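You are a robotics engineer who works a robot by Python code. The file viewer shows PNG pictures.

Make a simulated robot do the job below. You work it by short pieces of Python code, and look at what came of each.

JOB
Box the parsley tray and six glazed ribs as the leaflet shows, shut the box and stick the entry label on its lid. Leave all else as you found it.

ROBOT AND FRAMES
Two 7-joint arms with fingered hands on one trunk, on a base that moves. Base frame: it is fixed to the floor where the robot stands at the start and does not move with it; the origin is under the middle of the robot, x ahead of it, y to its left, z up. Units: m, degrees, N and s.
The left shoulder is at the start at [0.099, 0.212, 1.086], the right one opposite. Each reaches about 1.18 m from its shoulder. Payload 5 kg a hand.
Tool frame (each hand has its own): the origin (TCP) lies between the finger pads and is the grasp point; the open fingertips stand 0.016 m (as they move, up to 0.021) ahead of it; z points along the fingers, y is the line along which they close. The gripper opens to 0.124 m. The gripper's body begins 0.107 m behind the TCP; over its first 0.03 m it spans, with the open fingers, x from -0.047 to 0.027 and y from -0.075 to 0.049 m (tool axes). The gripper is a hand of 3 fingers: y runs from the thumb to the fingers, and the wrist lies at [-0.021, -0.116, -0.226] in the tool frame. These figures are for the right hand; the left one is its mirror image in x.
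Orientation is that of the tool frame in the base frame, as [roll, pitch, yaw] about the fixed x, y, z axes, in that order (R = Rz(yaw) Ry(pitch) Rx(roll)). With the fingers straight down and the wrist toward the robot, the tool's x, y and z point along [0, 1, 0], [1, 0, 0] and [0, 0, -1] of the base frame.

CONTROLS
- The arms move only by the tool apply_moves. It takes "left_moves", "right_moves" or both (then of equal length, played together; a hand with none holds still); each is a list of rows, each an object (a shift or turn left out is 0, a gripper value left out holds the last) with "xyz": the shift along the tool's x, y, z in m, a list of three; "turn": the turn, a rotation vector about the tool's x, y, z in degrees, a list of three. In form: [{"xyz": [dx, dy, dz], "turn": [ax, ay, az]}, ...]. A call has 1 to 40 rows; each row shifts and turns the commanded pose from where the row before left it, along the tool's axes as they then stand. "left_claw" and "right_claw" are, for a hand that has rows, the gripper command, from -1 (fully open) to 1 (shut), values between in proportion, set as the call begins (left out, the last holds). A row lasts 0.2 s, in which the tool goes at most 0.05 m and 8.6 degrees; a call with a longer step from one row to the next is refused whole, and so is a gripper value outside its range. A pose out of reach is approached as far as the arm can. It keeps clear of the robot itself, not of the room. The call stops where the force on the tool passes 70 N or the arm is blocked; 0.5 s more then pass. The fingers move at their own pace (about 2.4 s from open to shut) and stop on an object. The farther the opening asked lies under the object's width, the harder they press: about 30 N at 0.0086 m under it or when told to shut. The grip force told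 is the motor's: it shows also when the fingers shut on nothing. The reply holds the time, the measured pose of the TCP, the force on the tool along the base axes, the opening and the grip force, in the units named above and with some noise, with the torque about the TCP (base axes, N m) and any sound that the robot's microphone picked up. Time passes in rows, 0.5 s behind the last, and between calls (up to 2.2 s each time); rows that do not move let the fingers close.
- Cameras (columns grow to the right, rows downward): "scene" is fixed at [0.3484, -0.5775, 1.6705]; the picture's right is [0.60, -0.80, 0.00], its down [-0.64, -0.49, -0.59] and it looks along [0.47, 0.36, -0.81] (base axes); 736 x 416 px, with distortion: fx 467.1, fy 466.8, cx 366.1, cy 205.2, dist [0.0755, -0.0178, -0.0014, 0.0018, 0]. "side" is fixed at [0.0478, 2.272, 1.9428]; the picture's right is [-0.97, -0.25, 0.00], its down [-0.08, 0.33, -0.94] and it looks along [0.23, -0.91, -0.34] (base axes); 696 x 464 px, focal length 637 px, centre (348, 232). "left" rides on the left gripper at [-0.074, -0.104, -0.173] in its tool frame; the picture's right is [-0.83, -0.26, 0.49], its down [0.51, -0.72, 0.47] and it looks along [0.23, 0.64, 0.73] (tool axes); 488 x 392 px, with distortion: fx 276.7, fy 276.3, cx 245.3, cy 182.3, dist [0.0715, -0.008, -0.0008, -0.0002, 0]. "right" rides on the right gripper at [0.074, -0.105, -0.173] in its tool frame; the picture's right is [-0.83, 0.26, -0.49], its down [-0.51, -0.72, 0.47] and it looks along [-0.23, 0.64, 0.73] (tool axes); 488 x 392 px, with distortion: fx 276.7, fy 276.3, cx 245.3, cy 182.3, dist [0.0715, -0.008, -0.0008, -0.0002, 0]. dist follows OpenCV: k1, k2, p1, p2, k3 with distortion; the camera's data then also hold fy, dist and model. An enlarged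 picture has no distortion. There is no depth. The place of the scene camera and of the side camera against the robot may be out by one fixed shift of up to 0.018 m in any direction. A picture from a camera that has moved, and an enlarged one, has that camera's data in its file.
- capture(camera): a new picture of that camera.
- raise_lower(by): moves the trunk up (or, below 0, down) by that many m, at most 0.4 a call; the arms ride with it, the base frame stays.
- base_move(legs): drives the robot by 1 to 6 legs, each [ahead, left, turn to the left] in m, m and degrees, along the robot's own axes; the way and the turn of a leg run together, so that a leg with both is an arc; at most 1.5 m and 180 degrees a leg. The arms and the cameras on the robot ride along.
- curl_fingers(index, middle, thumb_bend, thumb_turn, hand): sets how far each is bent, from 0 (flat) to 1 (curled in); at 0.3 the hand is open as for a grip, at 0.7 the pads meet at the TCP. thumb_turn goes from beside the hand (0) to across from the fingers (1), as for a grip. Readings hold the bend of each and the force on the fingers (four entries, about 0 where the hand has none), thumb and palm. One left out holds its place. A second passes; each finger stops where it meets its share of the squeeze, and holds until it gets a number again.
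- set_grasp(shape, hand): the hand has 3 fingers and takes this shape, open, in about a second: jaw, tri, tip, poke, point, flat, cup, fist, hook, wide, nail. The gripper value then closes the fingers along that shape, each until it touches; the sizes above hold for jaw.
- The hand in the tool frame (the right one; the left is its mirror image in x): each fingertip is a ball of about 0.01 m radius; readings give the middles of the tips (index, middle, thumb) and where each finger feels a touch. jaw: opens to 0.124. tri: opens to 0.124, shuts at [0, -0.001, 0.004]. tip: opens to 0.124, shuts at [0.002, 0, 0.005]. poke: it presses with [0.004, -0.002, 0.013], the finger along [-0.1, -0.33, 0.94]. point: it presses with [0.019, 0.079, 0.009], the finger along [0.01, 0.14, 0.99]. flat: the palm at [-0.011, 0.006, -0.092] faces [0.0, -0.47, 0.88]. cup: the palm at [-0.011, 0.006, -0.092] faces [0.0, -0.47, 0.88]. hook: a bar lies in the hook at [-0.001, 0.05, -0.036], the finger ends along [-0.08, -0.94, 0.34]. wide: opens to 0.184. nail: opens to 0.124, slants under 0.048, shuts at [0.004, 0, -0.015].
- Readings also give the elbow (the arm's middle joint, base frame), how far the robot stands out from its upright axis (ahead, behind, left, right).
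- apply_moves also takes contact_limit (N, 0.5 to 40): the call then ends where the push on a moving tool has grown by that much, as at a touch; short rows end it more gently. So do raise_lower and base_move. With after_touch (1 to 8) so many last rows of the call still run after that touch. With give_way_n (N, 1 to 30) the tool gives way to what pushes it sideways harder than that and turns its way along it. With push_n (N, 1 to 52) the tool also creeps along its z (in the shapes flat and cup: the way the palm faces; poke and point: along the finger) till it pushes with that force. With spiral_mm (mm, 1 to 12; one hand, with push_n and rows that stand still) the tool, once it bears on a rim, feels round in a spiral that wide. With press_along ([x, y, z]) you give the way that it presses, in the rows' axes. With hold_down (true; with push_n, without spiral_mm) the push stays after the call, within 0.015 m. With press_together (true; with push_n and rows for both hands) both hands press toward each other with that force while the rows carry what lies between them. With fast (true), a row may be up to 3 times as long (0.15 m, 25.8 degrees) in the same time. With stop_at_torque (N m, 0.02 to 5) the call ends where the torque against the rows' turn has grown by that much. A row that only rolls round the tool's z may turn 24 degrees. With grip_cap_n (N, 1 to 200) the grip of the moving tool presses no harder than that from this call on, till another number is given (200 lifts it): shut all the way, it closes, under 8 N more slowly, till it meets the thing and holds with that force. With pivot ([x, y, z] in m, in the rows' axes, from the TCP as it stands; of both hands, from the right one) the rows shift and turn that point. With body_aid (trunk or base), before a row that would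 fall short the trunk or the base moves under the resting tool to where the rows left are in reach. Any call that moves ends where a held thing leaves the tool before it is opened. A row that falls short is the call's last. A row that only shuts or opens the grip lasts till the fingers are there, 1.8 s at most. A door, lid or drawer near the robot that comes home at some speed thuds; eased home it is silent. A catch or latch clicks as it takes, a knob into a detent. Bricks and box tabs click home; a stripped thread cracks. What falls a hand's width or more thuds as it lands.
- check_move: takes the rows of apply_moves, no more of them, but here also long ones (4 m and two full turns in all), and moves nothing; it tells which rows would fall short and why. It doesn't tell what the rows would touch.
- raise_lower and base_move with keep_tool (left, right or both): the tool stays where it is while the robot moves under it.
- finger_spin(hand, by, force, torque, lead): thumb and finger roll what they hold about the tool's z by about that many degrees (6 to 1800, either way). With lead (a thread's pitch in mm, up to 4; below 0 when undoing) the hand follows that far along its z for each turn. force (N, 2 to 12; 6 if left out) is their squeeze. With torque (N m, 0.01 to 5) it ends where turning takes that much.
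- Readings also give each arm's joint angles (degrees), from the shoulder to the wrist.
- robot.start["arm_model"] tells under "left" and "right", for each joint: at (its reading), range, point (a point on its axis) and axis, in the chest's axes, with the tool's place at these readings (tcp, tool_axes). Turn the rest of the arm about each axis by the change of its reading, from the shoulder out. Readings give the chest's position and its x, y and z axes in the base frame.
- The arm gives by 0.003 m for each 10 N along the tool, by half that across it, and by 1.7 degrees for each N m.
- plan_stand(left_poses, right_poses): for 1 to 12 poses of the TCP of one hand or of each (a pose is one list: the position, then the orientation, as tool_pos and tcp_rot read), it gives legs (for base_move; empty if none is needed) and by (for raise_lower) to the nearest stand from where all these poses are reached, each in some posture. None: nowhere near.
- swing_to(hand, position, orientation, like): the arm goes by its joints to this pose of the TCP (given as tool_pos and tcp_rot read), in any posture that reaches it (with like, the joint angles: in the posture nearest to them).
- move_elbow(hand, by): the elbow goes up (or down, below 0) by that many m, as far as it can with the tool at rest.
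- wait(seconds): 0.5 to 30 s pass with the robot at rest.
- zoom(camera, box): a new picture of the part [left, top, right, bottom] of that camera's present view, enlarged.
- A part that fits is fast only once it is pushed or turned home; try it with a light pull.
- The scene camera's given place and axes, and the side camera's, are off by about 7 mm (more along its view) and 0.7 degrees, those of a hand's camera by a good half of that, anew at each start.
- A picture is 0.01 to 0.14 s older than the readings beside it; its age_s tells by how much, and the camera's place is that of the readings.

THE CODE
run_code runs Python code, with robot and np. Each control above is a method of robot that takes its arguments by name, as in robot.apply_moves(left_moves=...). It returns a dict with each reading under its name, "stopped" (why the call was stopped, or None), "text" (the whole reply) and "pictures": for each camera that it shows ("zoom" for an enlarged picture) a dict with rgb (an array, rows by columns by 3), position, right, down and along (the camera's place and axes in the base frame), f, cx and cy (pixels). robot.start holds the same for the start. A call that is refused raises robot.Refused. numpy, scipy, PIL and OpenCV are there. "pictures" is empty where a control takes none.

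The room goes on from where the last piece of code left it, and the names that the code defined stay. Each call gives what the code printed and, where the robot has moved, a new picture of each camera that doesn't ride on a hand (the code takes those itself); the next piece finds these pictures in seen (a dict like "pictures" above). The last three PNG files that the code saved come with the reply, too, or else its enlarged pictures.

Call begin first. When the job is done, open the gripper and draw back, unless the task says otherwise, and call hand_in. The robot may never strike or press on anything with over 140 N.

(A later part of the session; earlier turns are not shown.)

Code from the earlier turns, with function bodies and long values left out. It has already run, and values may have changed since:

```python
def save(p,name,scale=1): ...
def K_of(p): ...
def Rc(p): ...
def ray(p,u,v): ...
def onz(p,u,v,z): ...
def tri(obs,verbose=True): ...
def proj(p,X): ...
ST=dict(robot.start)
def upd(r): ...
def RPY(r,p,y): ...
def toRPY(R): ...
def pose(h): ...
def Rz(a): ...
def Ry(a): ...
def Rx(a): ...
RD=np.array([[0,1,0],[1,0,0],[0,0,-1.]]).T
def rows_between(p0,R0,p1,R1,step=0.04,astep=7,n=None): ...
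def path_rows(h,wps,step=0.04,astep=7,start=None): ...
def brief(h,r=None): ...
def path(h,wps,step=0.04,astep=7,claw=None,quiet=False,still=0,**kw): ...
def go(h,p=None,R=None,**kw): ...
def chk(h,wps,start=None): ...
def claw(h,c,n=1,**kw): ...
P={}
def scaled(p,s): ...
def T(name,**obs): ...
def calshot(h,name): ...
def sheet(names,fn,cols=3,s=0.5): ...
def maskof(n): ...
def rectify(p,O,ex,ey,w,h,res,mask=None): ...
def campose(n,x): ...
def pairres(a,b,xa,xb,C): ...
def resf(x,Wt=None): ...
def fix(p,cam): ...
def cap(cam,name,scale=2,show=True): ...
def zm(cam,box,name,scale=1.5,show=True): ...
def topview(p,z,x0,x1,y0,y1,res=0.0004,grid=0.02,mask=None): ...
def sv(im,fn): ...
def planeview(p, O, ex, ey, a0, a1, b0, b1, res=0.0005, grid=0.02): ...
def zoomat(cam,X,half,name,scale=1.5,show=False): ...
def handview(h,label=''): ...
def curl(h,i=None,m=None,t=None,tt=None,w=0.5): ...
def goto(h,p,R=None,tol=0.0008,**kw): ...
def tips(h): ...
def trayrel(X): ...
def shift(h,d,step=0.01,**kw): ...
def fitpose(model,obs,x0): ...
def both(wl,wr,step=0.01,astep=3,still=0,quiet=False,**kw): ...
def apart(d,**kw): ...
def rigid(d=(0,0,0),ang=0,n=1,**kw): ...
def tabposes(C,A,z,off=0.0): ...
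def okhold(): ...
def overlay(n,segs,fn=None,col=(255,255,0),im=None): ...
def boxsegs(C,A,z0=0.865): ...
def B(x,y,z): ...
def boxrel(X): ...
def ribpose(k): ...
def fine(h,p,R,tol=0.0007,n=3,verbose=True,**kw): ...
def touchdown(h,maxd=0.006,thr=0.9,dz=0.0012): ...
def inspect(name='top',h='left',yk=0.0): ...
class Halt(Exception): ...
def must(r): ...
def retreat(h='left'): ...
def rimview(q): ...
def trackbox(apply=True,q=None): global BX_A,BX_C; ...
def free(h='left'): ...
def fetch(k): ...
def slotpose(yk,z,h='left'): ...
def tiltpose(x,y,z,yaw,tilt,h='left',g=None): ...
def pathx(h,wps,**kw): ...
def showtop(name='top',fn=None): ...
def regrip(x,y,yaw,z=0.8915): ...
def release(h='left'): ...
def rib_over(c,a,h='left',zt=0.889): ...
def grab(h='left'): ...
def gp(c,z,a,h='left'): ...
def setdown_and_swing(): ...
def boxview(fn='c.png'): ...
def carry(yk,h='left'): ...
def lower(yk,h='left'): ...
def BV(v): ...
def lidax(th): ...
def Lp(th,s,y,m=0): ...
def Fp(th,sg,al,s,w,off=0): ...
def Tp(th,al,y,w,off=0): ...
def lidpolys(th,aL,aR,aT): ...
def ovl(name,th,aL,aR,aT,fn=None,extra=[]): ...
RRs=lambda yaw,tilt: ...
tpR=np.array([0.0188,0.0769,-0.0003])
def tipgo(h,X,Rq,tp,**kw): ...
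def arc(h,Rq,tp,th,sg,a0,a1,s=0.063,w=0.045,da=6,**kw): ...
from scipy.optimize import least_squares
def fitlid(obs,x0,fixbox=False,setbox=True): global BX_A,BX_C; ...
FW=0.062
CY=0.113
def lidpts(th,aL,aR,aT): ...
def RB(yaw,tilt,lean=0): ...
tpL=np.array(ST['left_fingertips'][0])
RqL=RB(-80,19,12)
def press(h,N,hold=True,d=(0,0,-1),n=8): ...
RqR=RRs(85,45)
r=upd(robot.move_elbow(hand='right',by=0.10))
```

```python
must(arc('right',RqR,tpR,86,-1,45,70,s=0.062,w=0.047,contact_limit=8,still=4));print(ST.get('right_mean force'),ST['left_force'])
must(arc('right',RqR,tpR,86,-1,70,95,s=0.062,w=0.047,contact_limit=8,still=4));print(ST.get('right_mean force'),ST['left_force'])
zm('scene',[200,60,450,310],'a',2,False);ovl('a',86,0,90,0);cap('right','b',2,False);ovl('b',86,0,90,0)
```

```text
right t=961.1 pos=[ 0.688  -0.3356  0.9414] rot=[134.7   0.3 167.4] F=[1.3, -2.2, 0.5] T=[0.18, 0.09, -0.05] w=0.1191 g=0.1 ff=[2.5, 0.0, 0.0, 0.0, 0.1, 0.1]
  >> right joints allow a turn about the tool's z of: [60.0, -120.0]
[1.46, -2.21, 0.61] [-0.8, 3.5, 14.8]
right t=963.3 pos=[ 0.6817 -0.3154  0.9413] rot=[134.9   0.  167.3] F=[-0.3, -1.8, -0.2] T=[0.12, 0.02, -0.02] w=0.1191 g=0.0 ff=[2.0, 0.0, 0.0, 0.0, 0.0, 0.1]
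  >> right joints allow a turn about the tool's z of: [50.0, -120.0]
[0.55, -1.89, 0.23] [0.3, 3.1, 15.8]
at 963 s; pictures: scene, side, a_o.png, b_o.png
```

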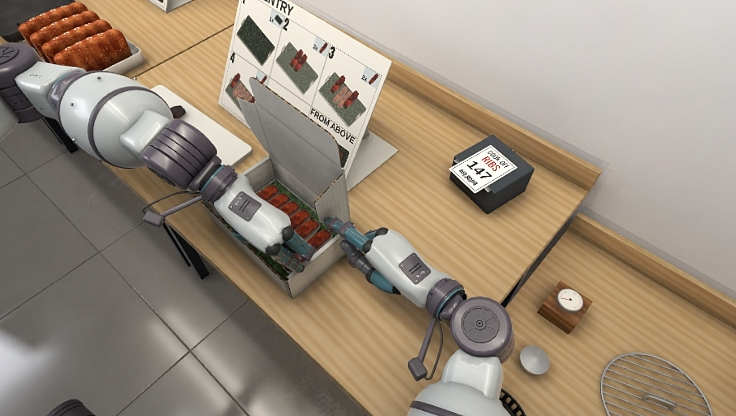

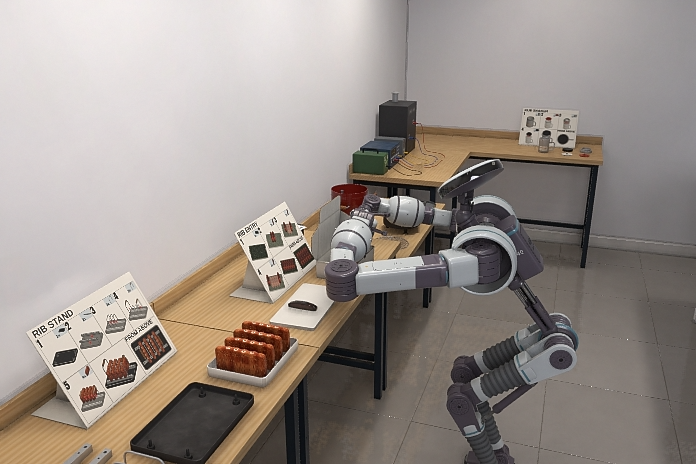

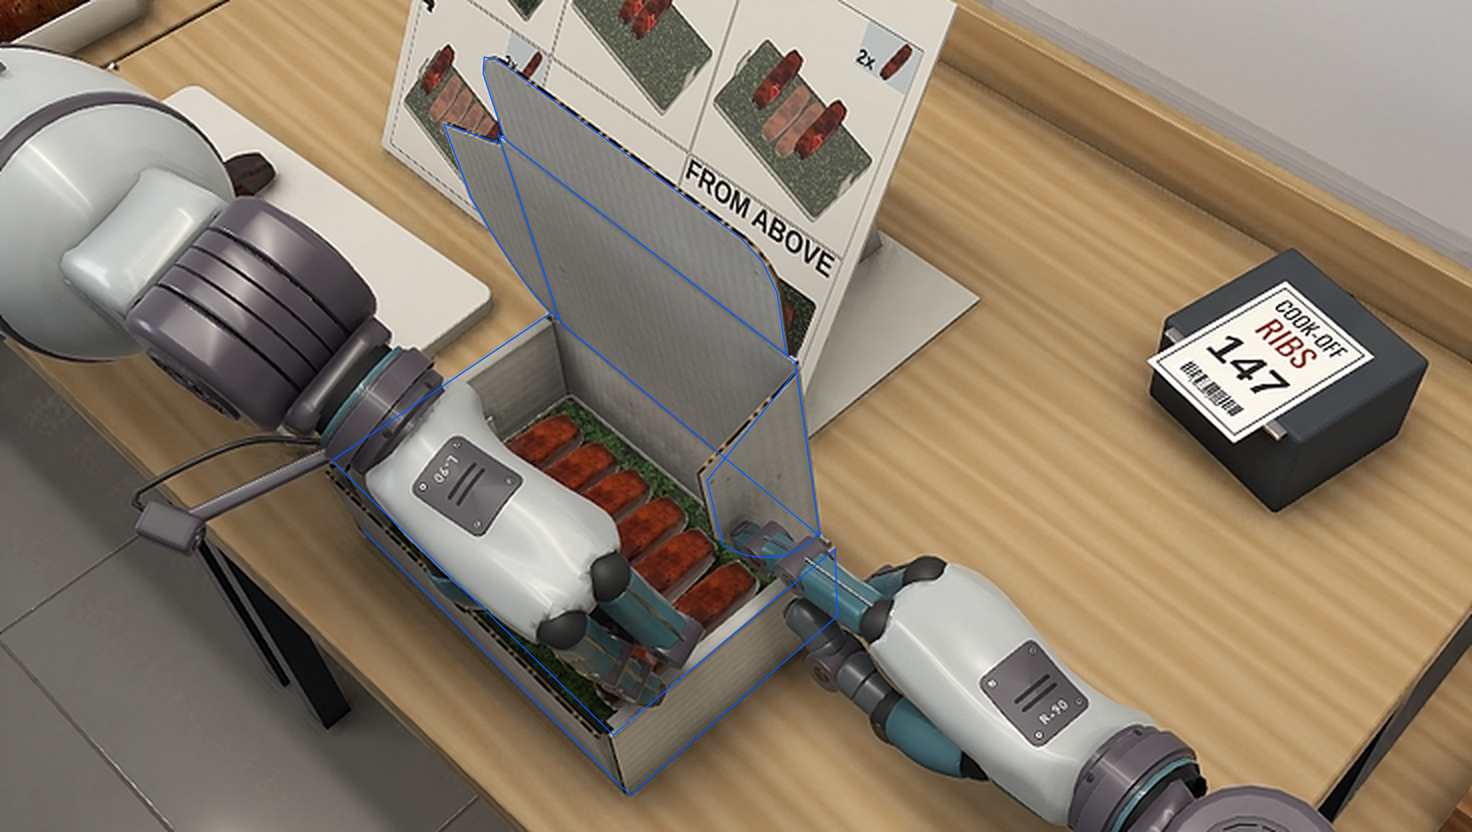

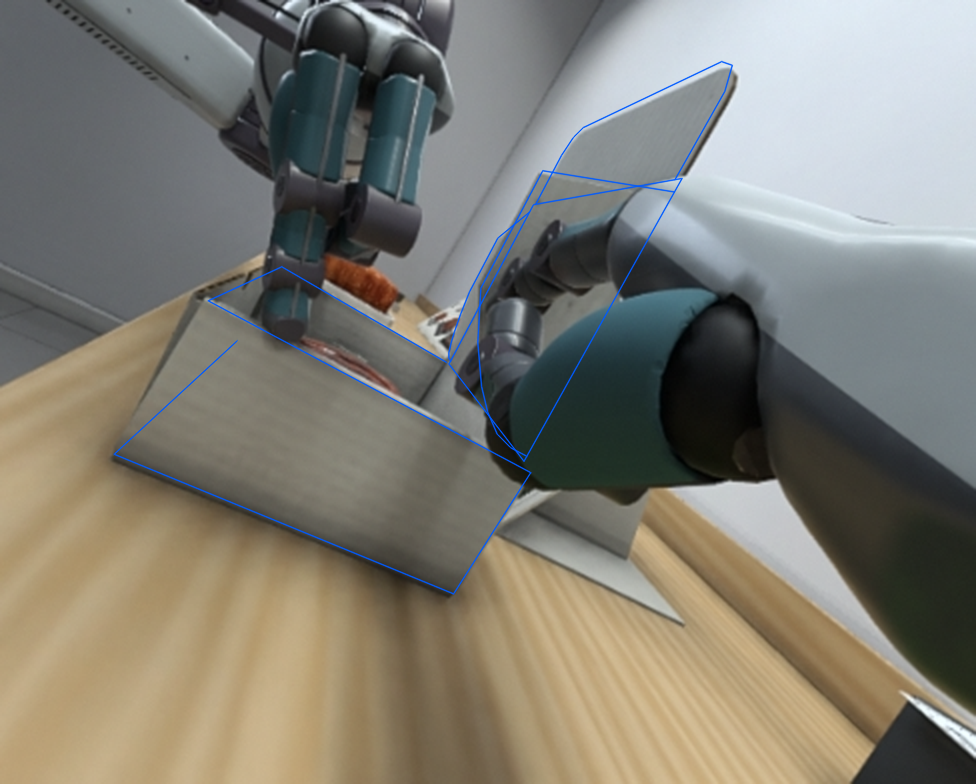

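```python
P['held']=P['a']
must(arc('right',RqR,tpR,86,-1,95,35,s=0.062,w=0.047,still=4));print(ST.get('right_mean force'),ST['right_finger forces'])
zm('scene',[200,60,450,310],'a',2,False);ovl('a',87,0,60,0)
```

```text
right t=966.4 pos=[ 0.7088 -0.3564  0.9407] rot=[135.1   0.1 167.4] F=[0.3, 0.5, -0.2] T=[-0.01, 0.0, -0.04] w=0.1191 g=0.1 ff=[0.0, 0.0, 0.0, 0.0, 0.1, 0.1]
  >> right joints allow a turn about the tool's z of: [60.0, -110.0]
[0.04, -0.12, 0.02] [0.0, 0.0, 0.0, 0.0, 0.1, 0.1]
at 966 s; pictures: scene, side, a_o.png
```

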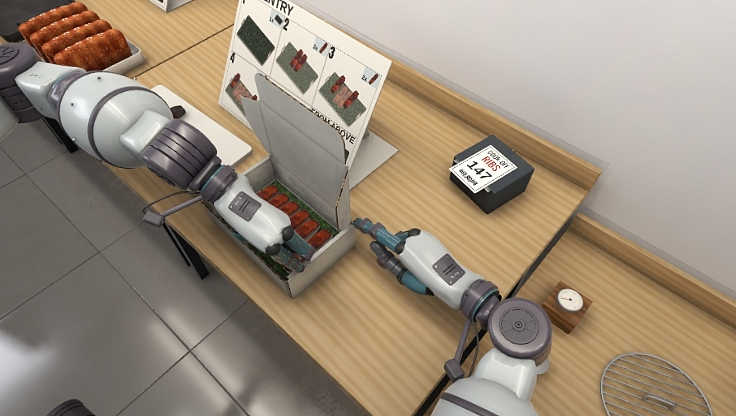

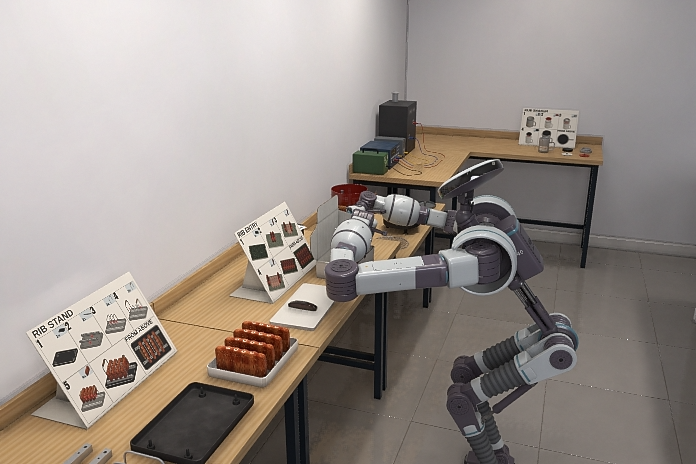

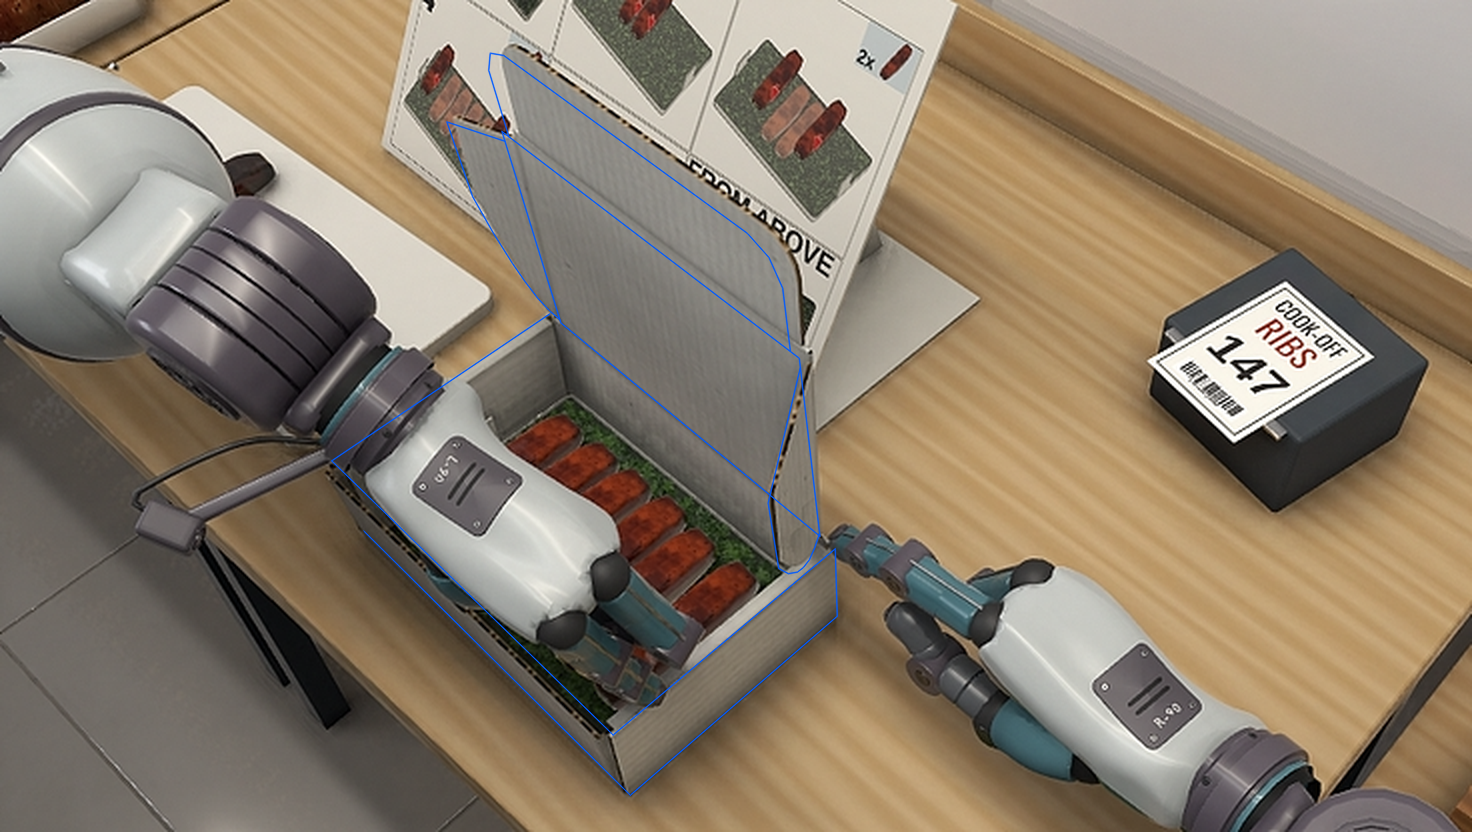

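```python
fitlid({'held':dict(cL=(503,142),cR=(790,358),fR=(703,474))},[86,0,90,0],fixbox=True,setbox=False)
fitlid({'a':dict(cL=(516,135),cR=(803,347),fR=(773,494),gR=(781,562))},[88,0,60,0],fixbox=True,setbox=False)
must(arc('right',RqR,tpR,87,-1,35,118,s=0.066,w=0.047,contact_limit=8,still=4));print(ST.get('right_mean force'),ST['left_force'])
zm('scene',[280,130,400,250],'held',1.2,False);ovl('held',88,0,116,0)
must(arc('right',RqR,tpR,87,-1,118,55,s=0.066,w=0.047,still=8));print(ST.get('right_mean force'),ST['right_finger forces'])
zm('scene',[280,130,400,250],'a',1.2,False);ovl('a',89,0,85,0)
```

```text
box [ 0.6657 -0.1358 -7.6095] th,aL,aR,aT [86.2  0.  93.4  0. ] res [ 2. -2. -2. -0. -1.  1.]
box [ 0.6657 -0.1358 -7.6096] th,aL,aR,aT [89.2 -0.  60.5  0. ] res [ 1. -2. -2.  1.  1. -0. -1. -1.]
right t=970.9 pos=[ 0.6864 -0.297   0.9467] rot=[134.9   0.  167.5] F=[-0.2, -1.3, 0.1] T=[0.12, -0.01, 0.0] w=0.0 g=0.1 ff=[1.5, 0.0, 0.0, 0.1, 0.0, 0.0]
  >> right joints allow a turn about the tool's z of: [50.0, -130.0]
[-0.14, -1.71, -0.33] [0.9, 1.9, 14.2]
right t=975.0 pos=[ 0.6947 -0.3464  0.946 ] rot=[135.1   0.  167.4] F=[-0.2, 0.2, 0.1] T=[-0.03, 0.0, -0.02] w=0.119 g=0.2 ff=[0.1, 0.0, 0.0, 0.0, 0.0, 0.1]
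  >> right joints allow a turn about the tool's z of: [60.0, -120.0]
[-0.09, 0.02, 0.03] [0.1, 0.0, 0.0, 0.0, 0.0, 0.1]
at 975 s; pictures: scene, side, held_o.png, a_o.png
```

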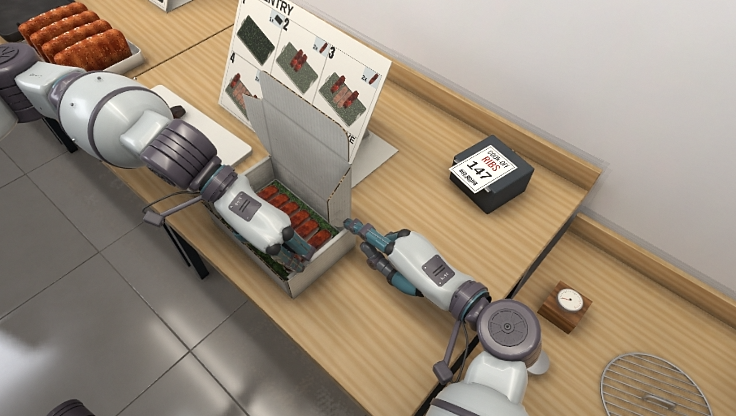

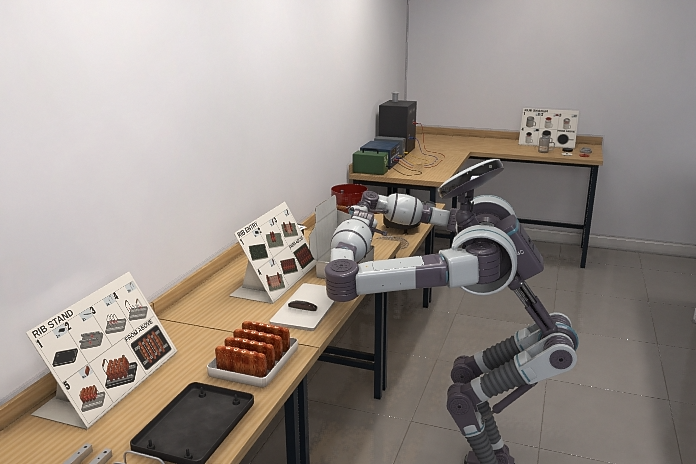

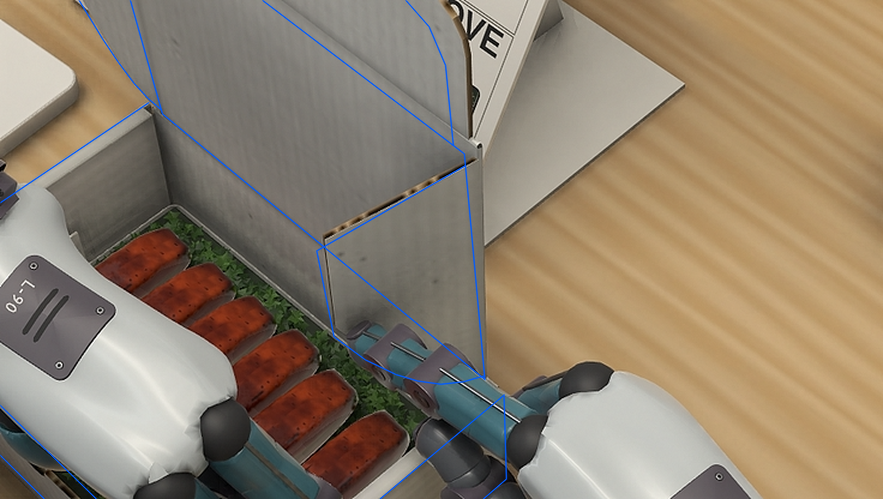

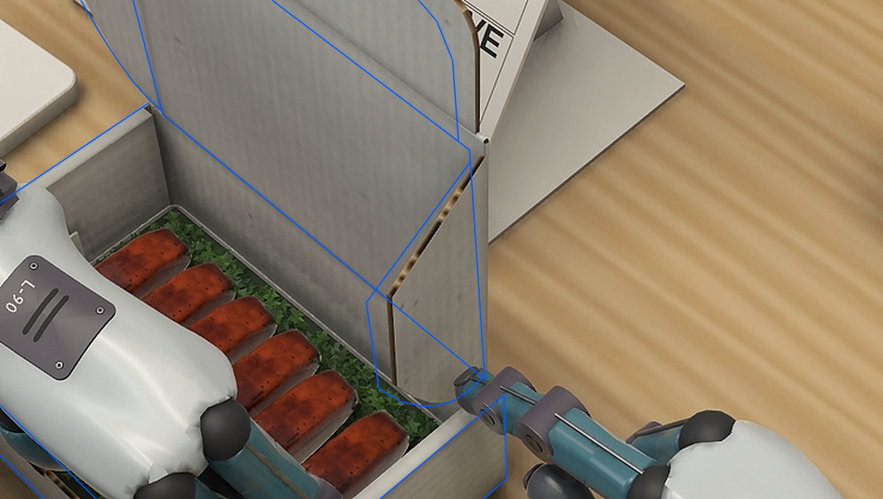

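```python
def flapang(name,top,outer,sg,verbose=True):
    # top: upper end of the flap's edge at the crease; outer: its outer top corner (mid-thickness)
    def res(x):
        th,al,cy=x
        a=Fp(th,sg,al,0.149,0.002);b=Fp(th,sg,al,0.125,FW)
        d=np.array([0,sg*(cy-CY),0])
        return np.r_[proj(P[name],B(*(a+d)))[0]-top,proj(P[name],B(*(b+d)))[0]-outer,(cy-CY)*1000]
    s=least_squares(res,[88,85,CY],x_scale=[1,1,.001]);print('th,al,cy',s.x.round(4),s.fun.round(1));return s.x
flapang('held',(473,159),(325,241),-1);flapang('a',(483,157),(391,296),-1)
```

```text
th,al,cy [ 90.359  115.3989   0.1131] [-1.2  0.4  1.2 -0.5  0.1]
th,al,cy [91.9357 79.7242  0.1139] [-0.2 -0.4 -0.   0.1  0.9]
at 975 s; pictures: none, as the robot has not moved
```

```python
must(arc('right',RqR,tpR,88,-1,55,126,s=0.068,w=0.046,contact_limit=8,still=4));print(ST.get('right_mean force'),ST['left_force'])
zm('scene',[280,130,400,250],'held',1.2,True)
must(arc('right',RqR,tpR,88,-1,126,62,s=0.068,w=0.046,still=8));print(ST.get('right_mean force'),ST['right_finger forces'])
must(shift('right',BV([0.0,-0.05,0.0]),step=0.02))
zm('scene',[280,130,400,250],'a',1.2,True)
```

```text
right t=979.0 pos=[ 0.6916 -0.2925  0.9486] rot=[134.8   0.  167.5] F=[-0.2, -2.2, 0.6] T=[0.08, -0.01, 0.03] w=0.0 g=0.1 ff=[1.8, 0.1, 0.0, 0.0, 0.0, 0.1]
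  >> right joints allow a turn about the tool's z of: [50.0, -130.0]
[-0.52, -1.77, -0.14] [-0.8, 2.7, 15.6]
right t=983.2 pos=[ 0.695  -0.3404  0.9486] rot=[135.4  -0.1 167.4] F=[1.4, 0.6, -0.7] T=[0.01, 0.0, 0.01] w=0.1193 g=0.0 ff=[0.0, 0.1, 0.1, 0.0, 0.0, 0.0]
  >> right joints allow a turn about the tool's z of: [60.0, -120.0]
[-0.07, -0.09, 0.08] [0.0, 0.1, 0.1, 0.0, 0.0, 0.0]
right t=984.3 pos=[ 0.6903 -0.3894  0.9485] rot=[135.2   0.  167.5] F=[-0.2, -0.3, -0.1] T=[0.0, -0.02, 0.0] w=0.1193 g=0.1 ff=[0.0, 0.0, 0.0, 0.0, 0.0, 0.0]
  >> right joints allow a turn about the tool's z of: [260.0, -110.0]
at 984 s; pictures: scene, side, held.png, a.png
```

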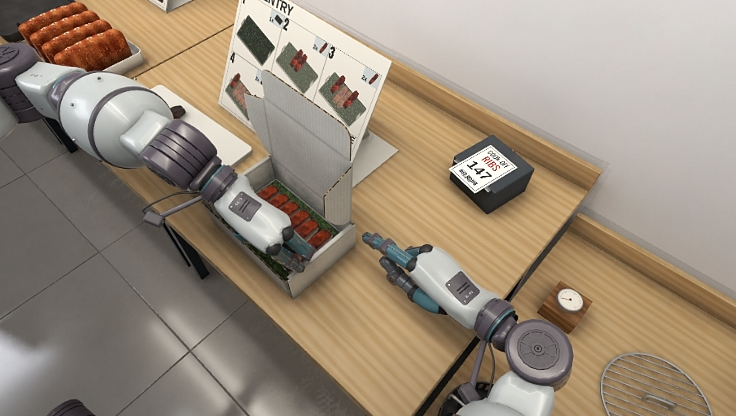

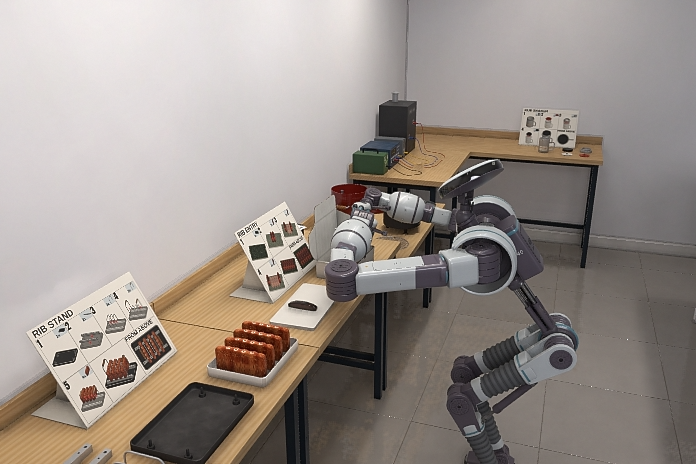

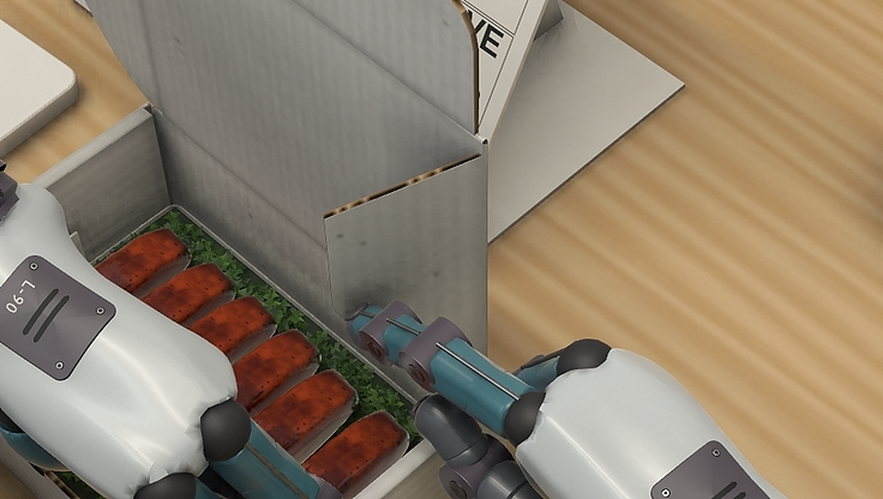

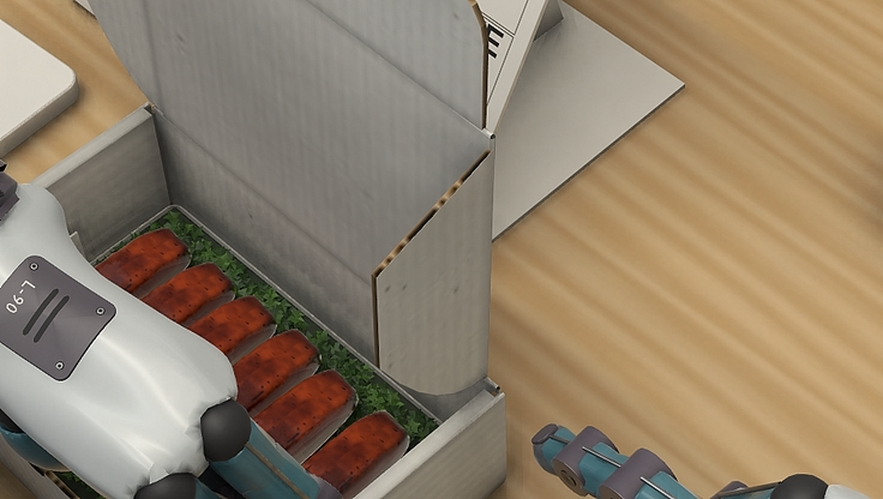

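```python
flapang('held',(481,155),(324,216),-1);flapang('a',(488,152),(374,275),-1)
must(shift('left',[0,0,0.03],step=0.008))
must(path('left',[(B(-0.10,0.05,1.05)-RqL@tpL,RqL),(np.array([0.62,0.20,1.10]),Rz(-50)@Ry(-20)@RD)]))
r=upd(robot.set_grasp(shape='point',hand='left'));r=upd(robot.set_grasp(shape='poke',hand='right'));upd(robot.wait(seconds=0.5))
print(ST['left_fingertips'],ST['right_fingertips'])
tpLp=np.array(ST['left_fingertips'][0]);tpRk=np.array(ST['right_fingertips'][0])
RkR=RB(80,19,12);RpL=RRs(-85,40)
chk('right',[(B(-0.06,-0.15,1.03)-RkR@tpRk,RkR),(B(-0.052,0.12,0.98)-RkR@tpRk,RkR),(B(-0.052,0.12,0.94)-RkR@tpRk,RkR)])
chk('left',[(B(0.10,0.26,1.03)-RpL@tpLp,RpL),(B(0.10,0.16,1.0)-RpL@tpLp,RpL),(B(0.03,0.09,1.0)-RpL@tpLp,RpL)])
zm('scene',[200,60,450,310],'a',2,False);ovl('a',93,0,88,0)
```

```text
th,al,cy [ 91.5757 125.0105   0.1136] [-2.5  0.   2.6 -0.4  0.6]
th,al,cy [93.1544 89.9976  0.1138] [-0.2 -0.3  0.   0.   0.8]
left t=985.5 pos=[ 0.6022 -0.2435  0.9681] rot=[158.9 -11.9   2.7] F=[0.1, -0.1, -0.6] T=[-0.01, -0.02, -0.04] w=0.0002 g=0.0 ff=[0.1, 0.0, 0.1, 0.1, 0.1, 0.0]
  >> left joints allow a turn about the tool's z of: [180.0, -150.0]
left t=988.4 pos=[0.6159 0.2006 1.1007] rot=[160.1   0.   40.1] F=[0.5, -0.2, 0.4] T=[0.0, -0.03, 0.01] w=0.0002 g=0.1 ff=[0.0, 0.1, 0.0, 0.0, 0.1, 0.0]
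  >> left joints allow a turn about the tool's z of: [190.0, -150.0]
[[-0.0181, 0.0725, 0.0022], [0.0136, -0.0091, -0.0693], [-0.0231, 0.0371, -0.0319]] [[0.0042, 0.0027, 0.0041], [-0.0129, -0.0046, -0.0554], [0.0088, -0.0047, -0.049]]
every row is in reach
right fingertips at the last pose, as now bent (base frame): [[0.629, -0.01, 0.941], [0.626, -0.038, 0.997], [0.608, -0.029, 0.986]]
every row is in reach
left fingertips at the last pose, as now bent (base frame): [[0.709, -0.05, 1.002], [0.745, 0.057, 1.005], [0.706, 0.0, 1.006]]
at 992 s; pictures: scene, side, a_o.png
```

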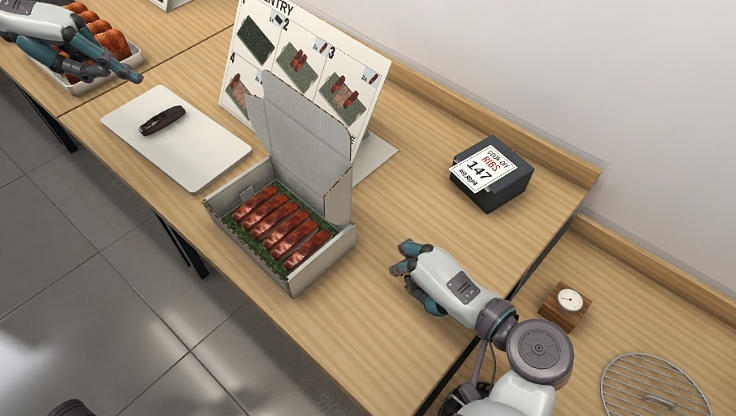

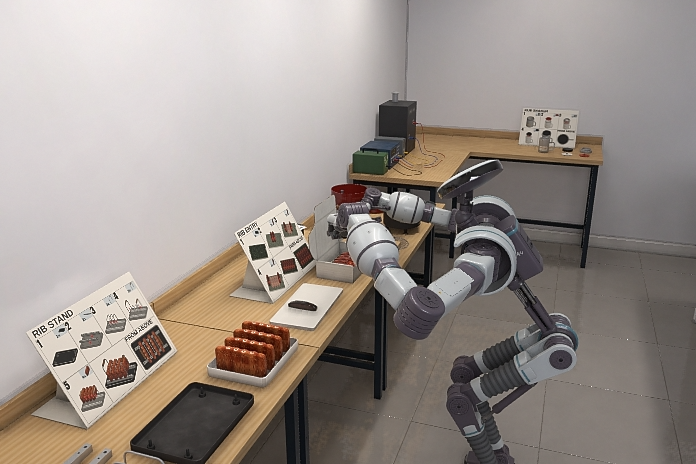

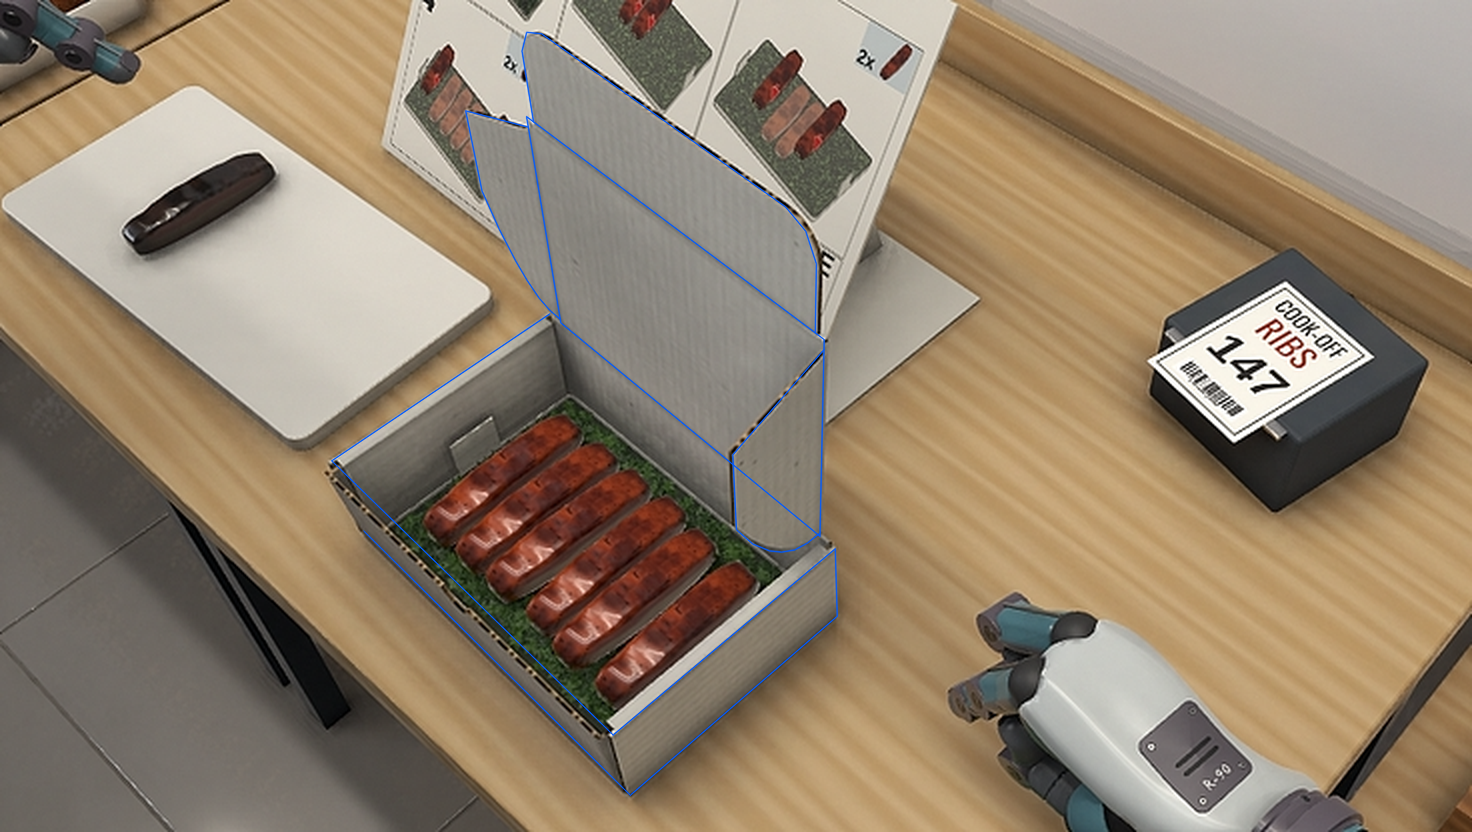

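```python
print(T('leaf BL',s1=(438,208),d1=(544,606)),T('leaf TR',s1=(783,120),d1=(571,403)))
print(onz(P['held'],0,0,0.867) is None)
must(path('right',[(B(-0.03,-0.22,1.03)-RkR@tpRk,RkR),(B(-0.09,-0.10,1.02)-RkR@tpRk,RkR),(B(-0.06,0.12,0.99)-RkR@tpRk,RkR)]))
must(goto('right',B(-0.052,0.119,0.952)-RkR@tpRk,RkR,step=0.01))
print(boxrel(tips('right')[0]),ST['right_elbow'])
RpL=RRs(-78,40)
must(tipgo('left',B(0.06,0.28,1.03),RpL,tpLp));print(ST['left_elbow'])
zoomat('left',B(-0.052,0.120,0.945),0.04,'c',1.5,True);zoomat('side',B(-0.052,0.120,0.945),0.15,'d',1.5,True);zoomat('right',B(-0.052,0.120,0.945),0.05,'e',1.5,True)
```

```text
leaf BL                [0.8509 0.2454 0.8661] [2.1 2.1]
leaf TR                [ 0.9457 -0.1877  1.1287] [1. 1.]
[0.8509 0.2454 0.8661] [ 0.9457 -0.1877  1.1287]
False
right t=995.5 pos=[ 0.623  -0.0134  0.994 ] rot=[159.3  11.8 162.3] F=[0.2, -0.3, -0.1] T=[0.01, 0.01, 0.0] w=0.0 g=0.1 ff=[0.0, 0.1, 0.1, 0.0, 0.0, 0.0]
  >> right joints allow a turn about the tool's z of: [140.0, -190.0]
right t=997.8 pos=[ 0.632  -0.0167  0.9569] rot=[159.1  11.9 162.2] F=[-0.1, -0.1, 0.3] T=[0.02, 0.04, 0.0] w=0.0 g=0.1 ff=[0.1, 0.1, 0.0, 0.0, 0.0, 0.1]
  >> right joints allow a turn about the tool's z of: [90.0, -190.0]
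[-0.0524  0.1173  0.9523] [0.3966, -0.5418, 0.9137]
left t=999.5 pos=[0.7744 0.1946 0.987 ] rot=[139.6  -0.1   4.5] F=[0.2, -0.1, 1.2] T=[0.06, 0.02, 0.04] w=0.0002 g=0.0 ff=[0.0, 0.0, 0.1, 0.1, 0.1, 0.1]
  >> left joints allow a turn about the tool's z of: [120.0, -250.0]
[0.3744, 0.5897, 0.9927]
at 1000 s; pictures: scene, side, c.png, d.png, e.png
```

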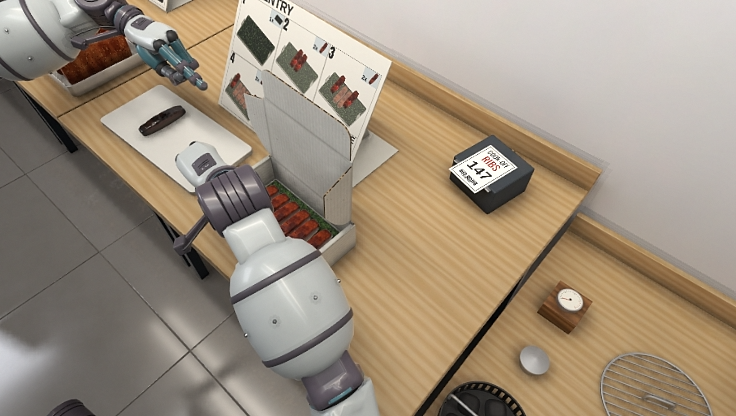

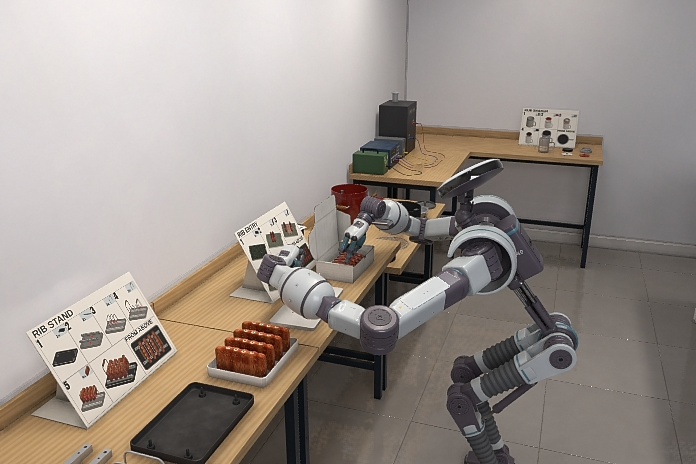

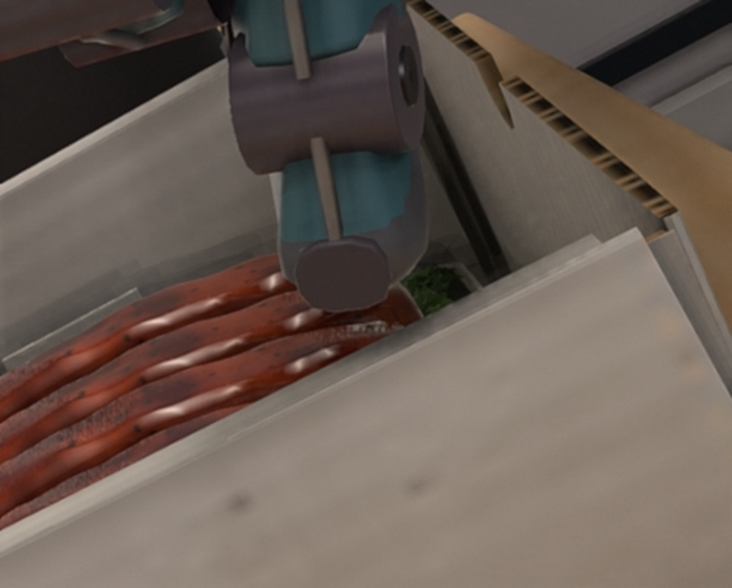

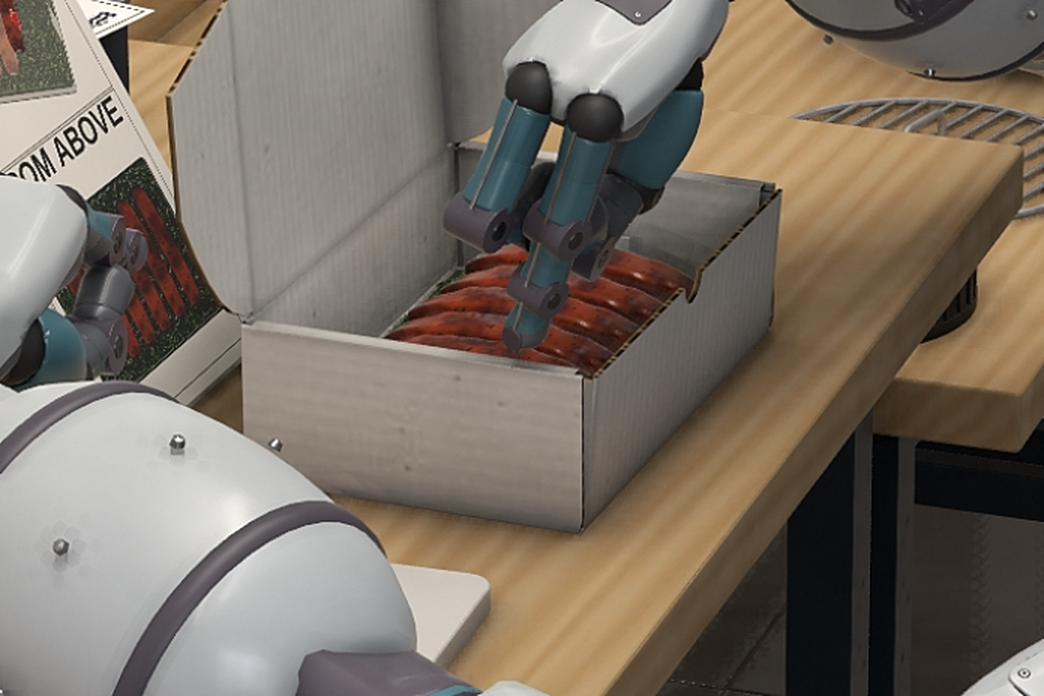

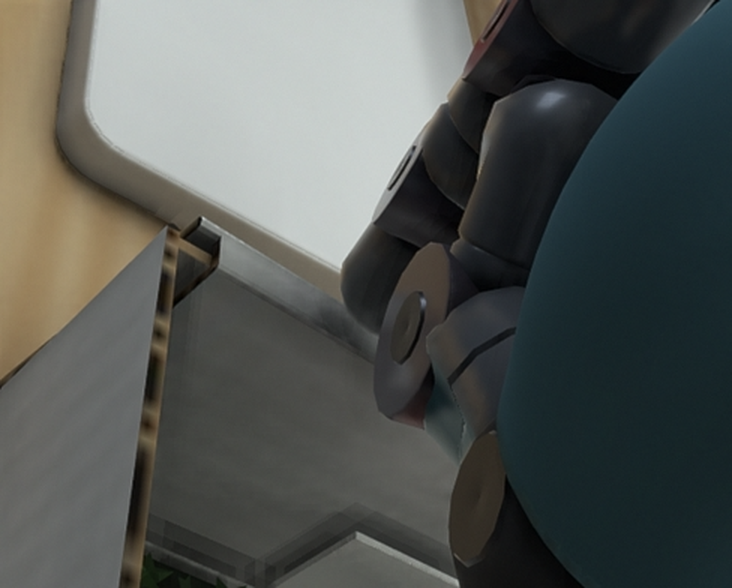

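```python
ro=boxrel(onz(P['e'],270,258,0.935));ri=boxrel(onz(P['e'],260,292,0.935));print(ro,ri)
yt=(ro[1]+ri[1])/2-0.002
d=yt-boxrel(tips('right')[0])[1];print(d)
assert abs(d)<0.006
must(shift('right',BV([0,d,0]),step=0.002))
r=shift('right',[0,0,-0.010],step=0.002,contact_limit=3);print(boxrel(tips('right')[0]))
r=press('right',7,False)
r=press('right',15)
zoomat('left',B(-0.052,0.120,0.945),0.04,'c',1.5,True);zoomat('right',B(-0.052,0.120,0.945),0.05,'e',1.5,True)
```

```text
[-0.0651  0.1275  0.935 ] [-0.0669  0.1188  0.935 ]
0.0023178633928997855
right t=1000.3 pos=[ 0.6325 -0.0133  0.9547] rot=[159.1  11.8 162.2] F=[-0.1, -1.0, 0.5] T=[-0.03, 0.01, 0.0] w=0.0 g=0.0 ff=[0.1, 0.0, 0.0, 0.0, 0.1, 0.1]
  >> right joints allow a turn about the tool's z of: [90.0, -190.0]
right t=1002.2 pos=[ 0.631  -0.0126  0.9489] rot=[159.   11.8 162.2] F=[0.5, -0.1, 1.0] T=[0.0, 0.0, 0.0] w=0.0 g=0.0 ff=[1.6, 0.0, 0.1, 0.0, 0.0, 0.0]
  STOPPED: stopped in row 6 (right hand): the force on the tool changed by as much as was asked; the commanded pose now lies on the row's line, as far along as the tool got
  >> right joints allow a turn about the tool's z of: [90.0, -190.0]
  >> stopped in row 6 (right hand): the force on the tool changed by as much as was asked; the commanded pose now lies on the row's line, as far along as the tool got
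[-0.0539  0.1213  0.9443]
right t=1004.2 pos=[ 0.6318 -0.0133  0.947 ] rot=[159.   11.8 162.3] F=[2.3, -0.3, 7.2] T=[0.01, 0.02, -0.01] w=0.0 g=0.1 ff=[6.6, 0.0, 0.1, 0.0, 0.0, 0.0]
  >> right joints allow a turn about the tool's z of: [90.0, -190.0]
tip [-0.0539  0.1199  0.9425] [0.71, 0.93, 1.0, 1.0] [-0.04, 0.16, 5.56]
right t=1006.4 pos=[ 0.634  -0.012   0.9479] rot=[158.7  12.1 162. ] F=[8.4, 5.2, 17.6] T=[0.08, 0.01, -0.08] w=0.0 g=0.0 ff=[19.2, 0.1, 0.0, 0.0, 0.0, 0.0]
  >> right joints allow a turn about the tool's z of: [90.0, -190.0]
tip [-0.0552  0.1189  0.9426] [0.72, 0.93, 1.0, 1.0] [3.0, 3.22, 14.55]
at 1006 s; pictures: scene, side, c.png, e.png
```

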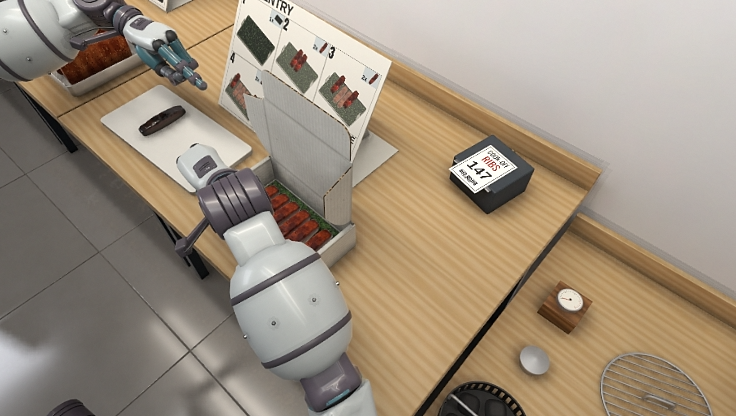

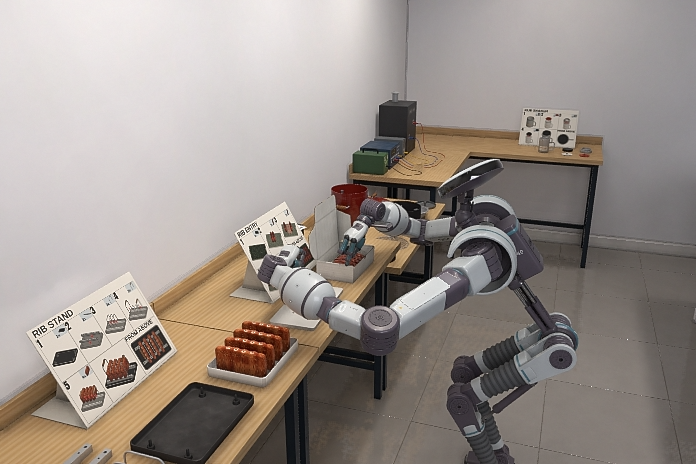

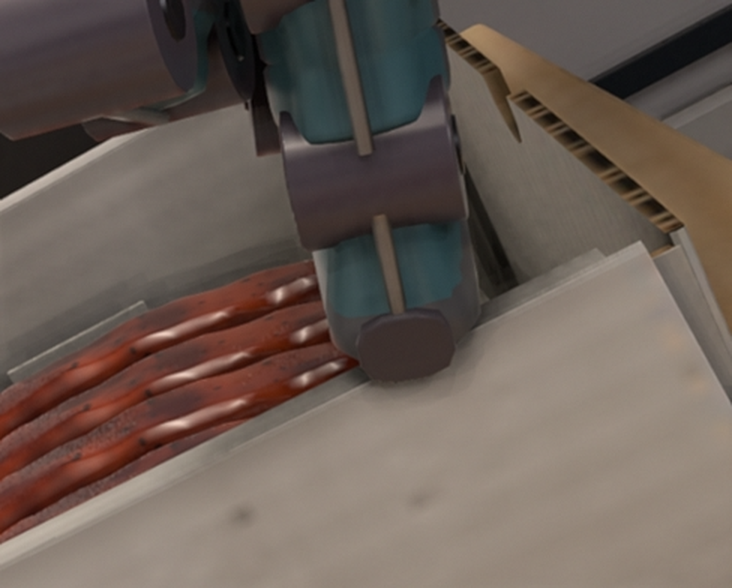

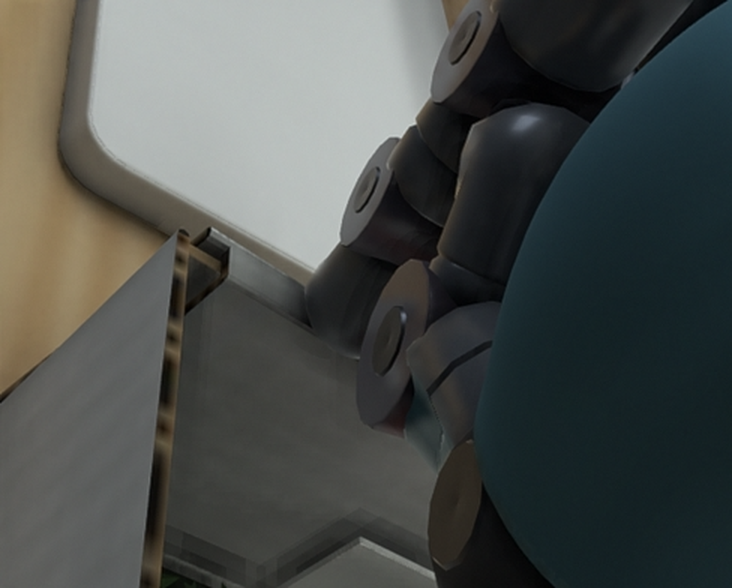

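```python
r=upd(robot.wait(seconds=0.5));print(ST['right_mean force'],ST['left_fingertips'])
tpLp=np.array(ST['left_fingertips'][0])
must(path('left',[(B(0.105,0.225,1.01)-RpL@tpLp,RpL)],step=0.015))
must(path('left',[(B(0.105,0.161,1.0)-RpL@tpLp,RpL)],step=0.01,contact_limit=4))
must(arc('left',RpL,tpLp,89,1,0,45,s=0.062,w=0.048,contact_limit=9,still=3));print(ST.get('left_mean force'),ST['right_force'])
cap('left','b',2,False);ovl('b',82,33,89,0)
must(arc('left',RpL,tpLp,87,1,45,95,s=0.064,w=0.047,contact_limit=9,still=3));print(ST.get('left_mean force'),ST['right_force'])
zm('scene',[200,60,350,210],'a',1.5,False);ovl('a',88,93,89,0)
```

```text
[2.5, 7.2, 15.67] [[-0.0185, 0.0719, 0.0028], [0.0136, -0.0091, -0.0693], [-0.0231, 0.0371, -0.0319]]
left t=1009.3 pos=[0.814  0.1297 0.9633] rot=[140.    0.3   4.7] F=[-0.3, -0.2, -0.2] T=[0.0, 0.02, -0.01] w=0.0002 g=0.1 ff=[0.0, 0.0, 0.0, 0.0, 0.1, 0.0]
  >> left joints allow a turn about the tool's z of: [120.0, -60.0]
left t=1012.4 pos=[0.8041 0.07   0.9539] rot=[140.3  -0.2   4.2] F=[-0.5, 0.8, -0.4] T=[0.02, -0.01, 0.0] w=0.0002 g=0.1 ff=[0.0, 0.0, 0.1, 0.0, 0.1, 0.0]
  >> left joints allow a turn about the tool's z of: [130.0, -50.0]
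left t=1015.6 pos=[0.7528 0.0702 0.9569] rot=[139.8   0.5   4.5] F=[3.6, 1.9, 0.1] T=[-0.07, 0.16, 0.19] w=0.0002 g=0.1 ff=[3.5, 0.1, 0.0, 0.0, 0.0, 0.1]
  >> left joints allow a turn about the tool's z of: [140.0, -40.0]
[2.75, 2.06, 0.76] [0.4, 6.3, 14.1]
left t=1018.5 pos=[0.7228 0.0357 0.9552] rot=[139.6  -0.6   4.1] F=[1.4, 2.7, 0.2] T=[-0.13, 0.07, 0.02] w=0.0002 g=0.1 ff=[2.8, 0.1, 0.0, 0.1, 0.0, 0.0]
  >> left joints allow a turn about the tool's z of: [140.0, -30.0]
[1.53, 2.51, 0.44] [-2.3, 1.2, 13.4]
at 1019 s; pictures: scene, side, b_o.png, a_o.png
```

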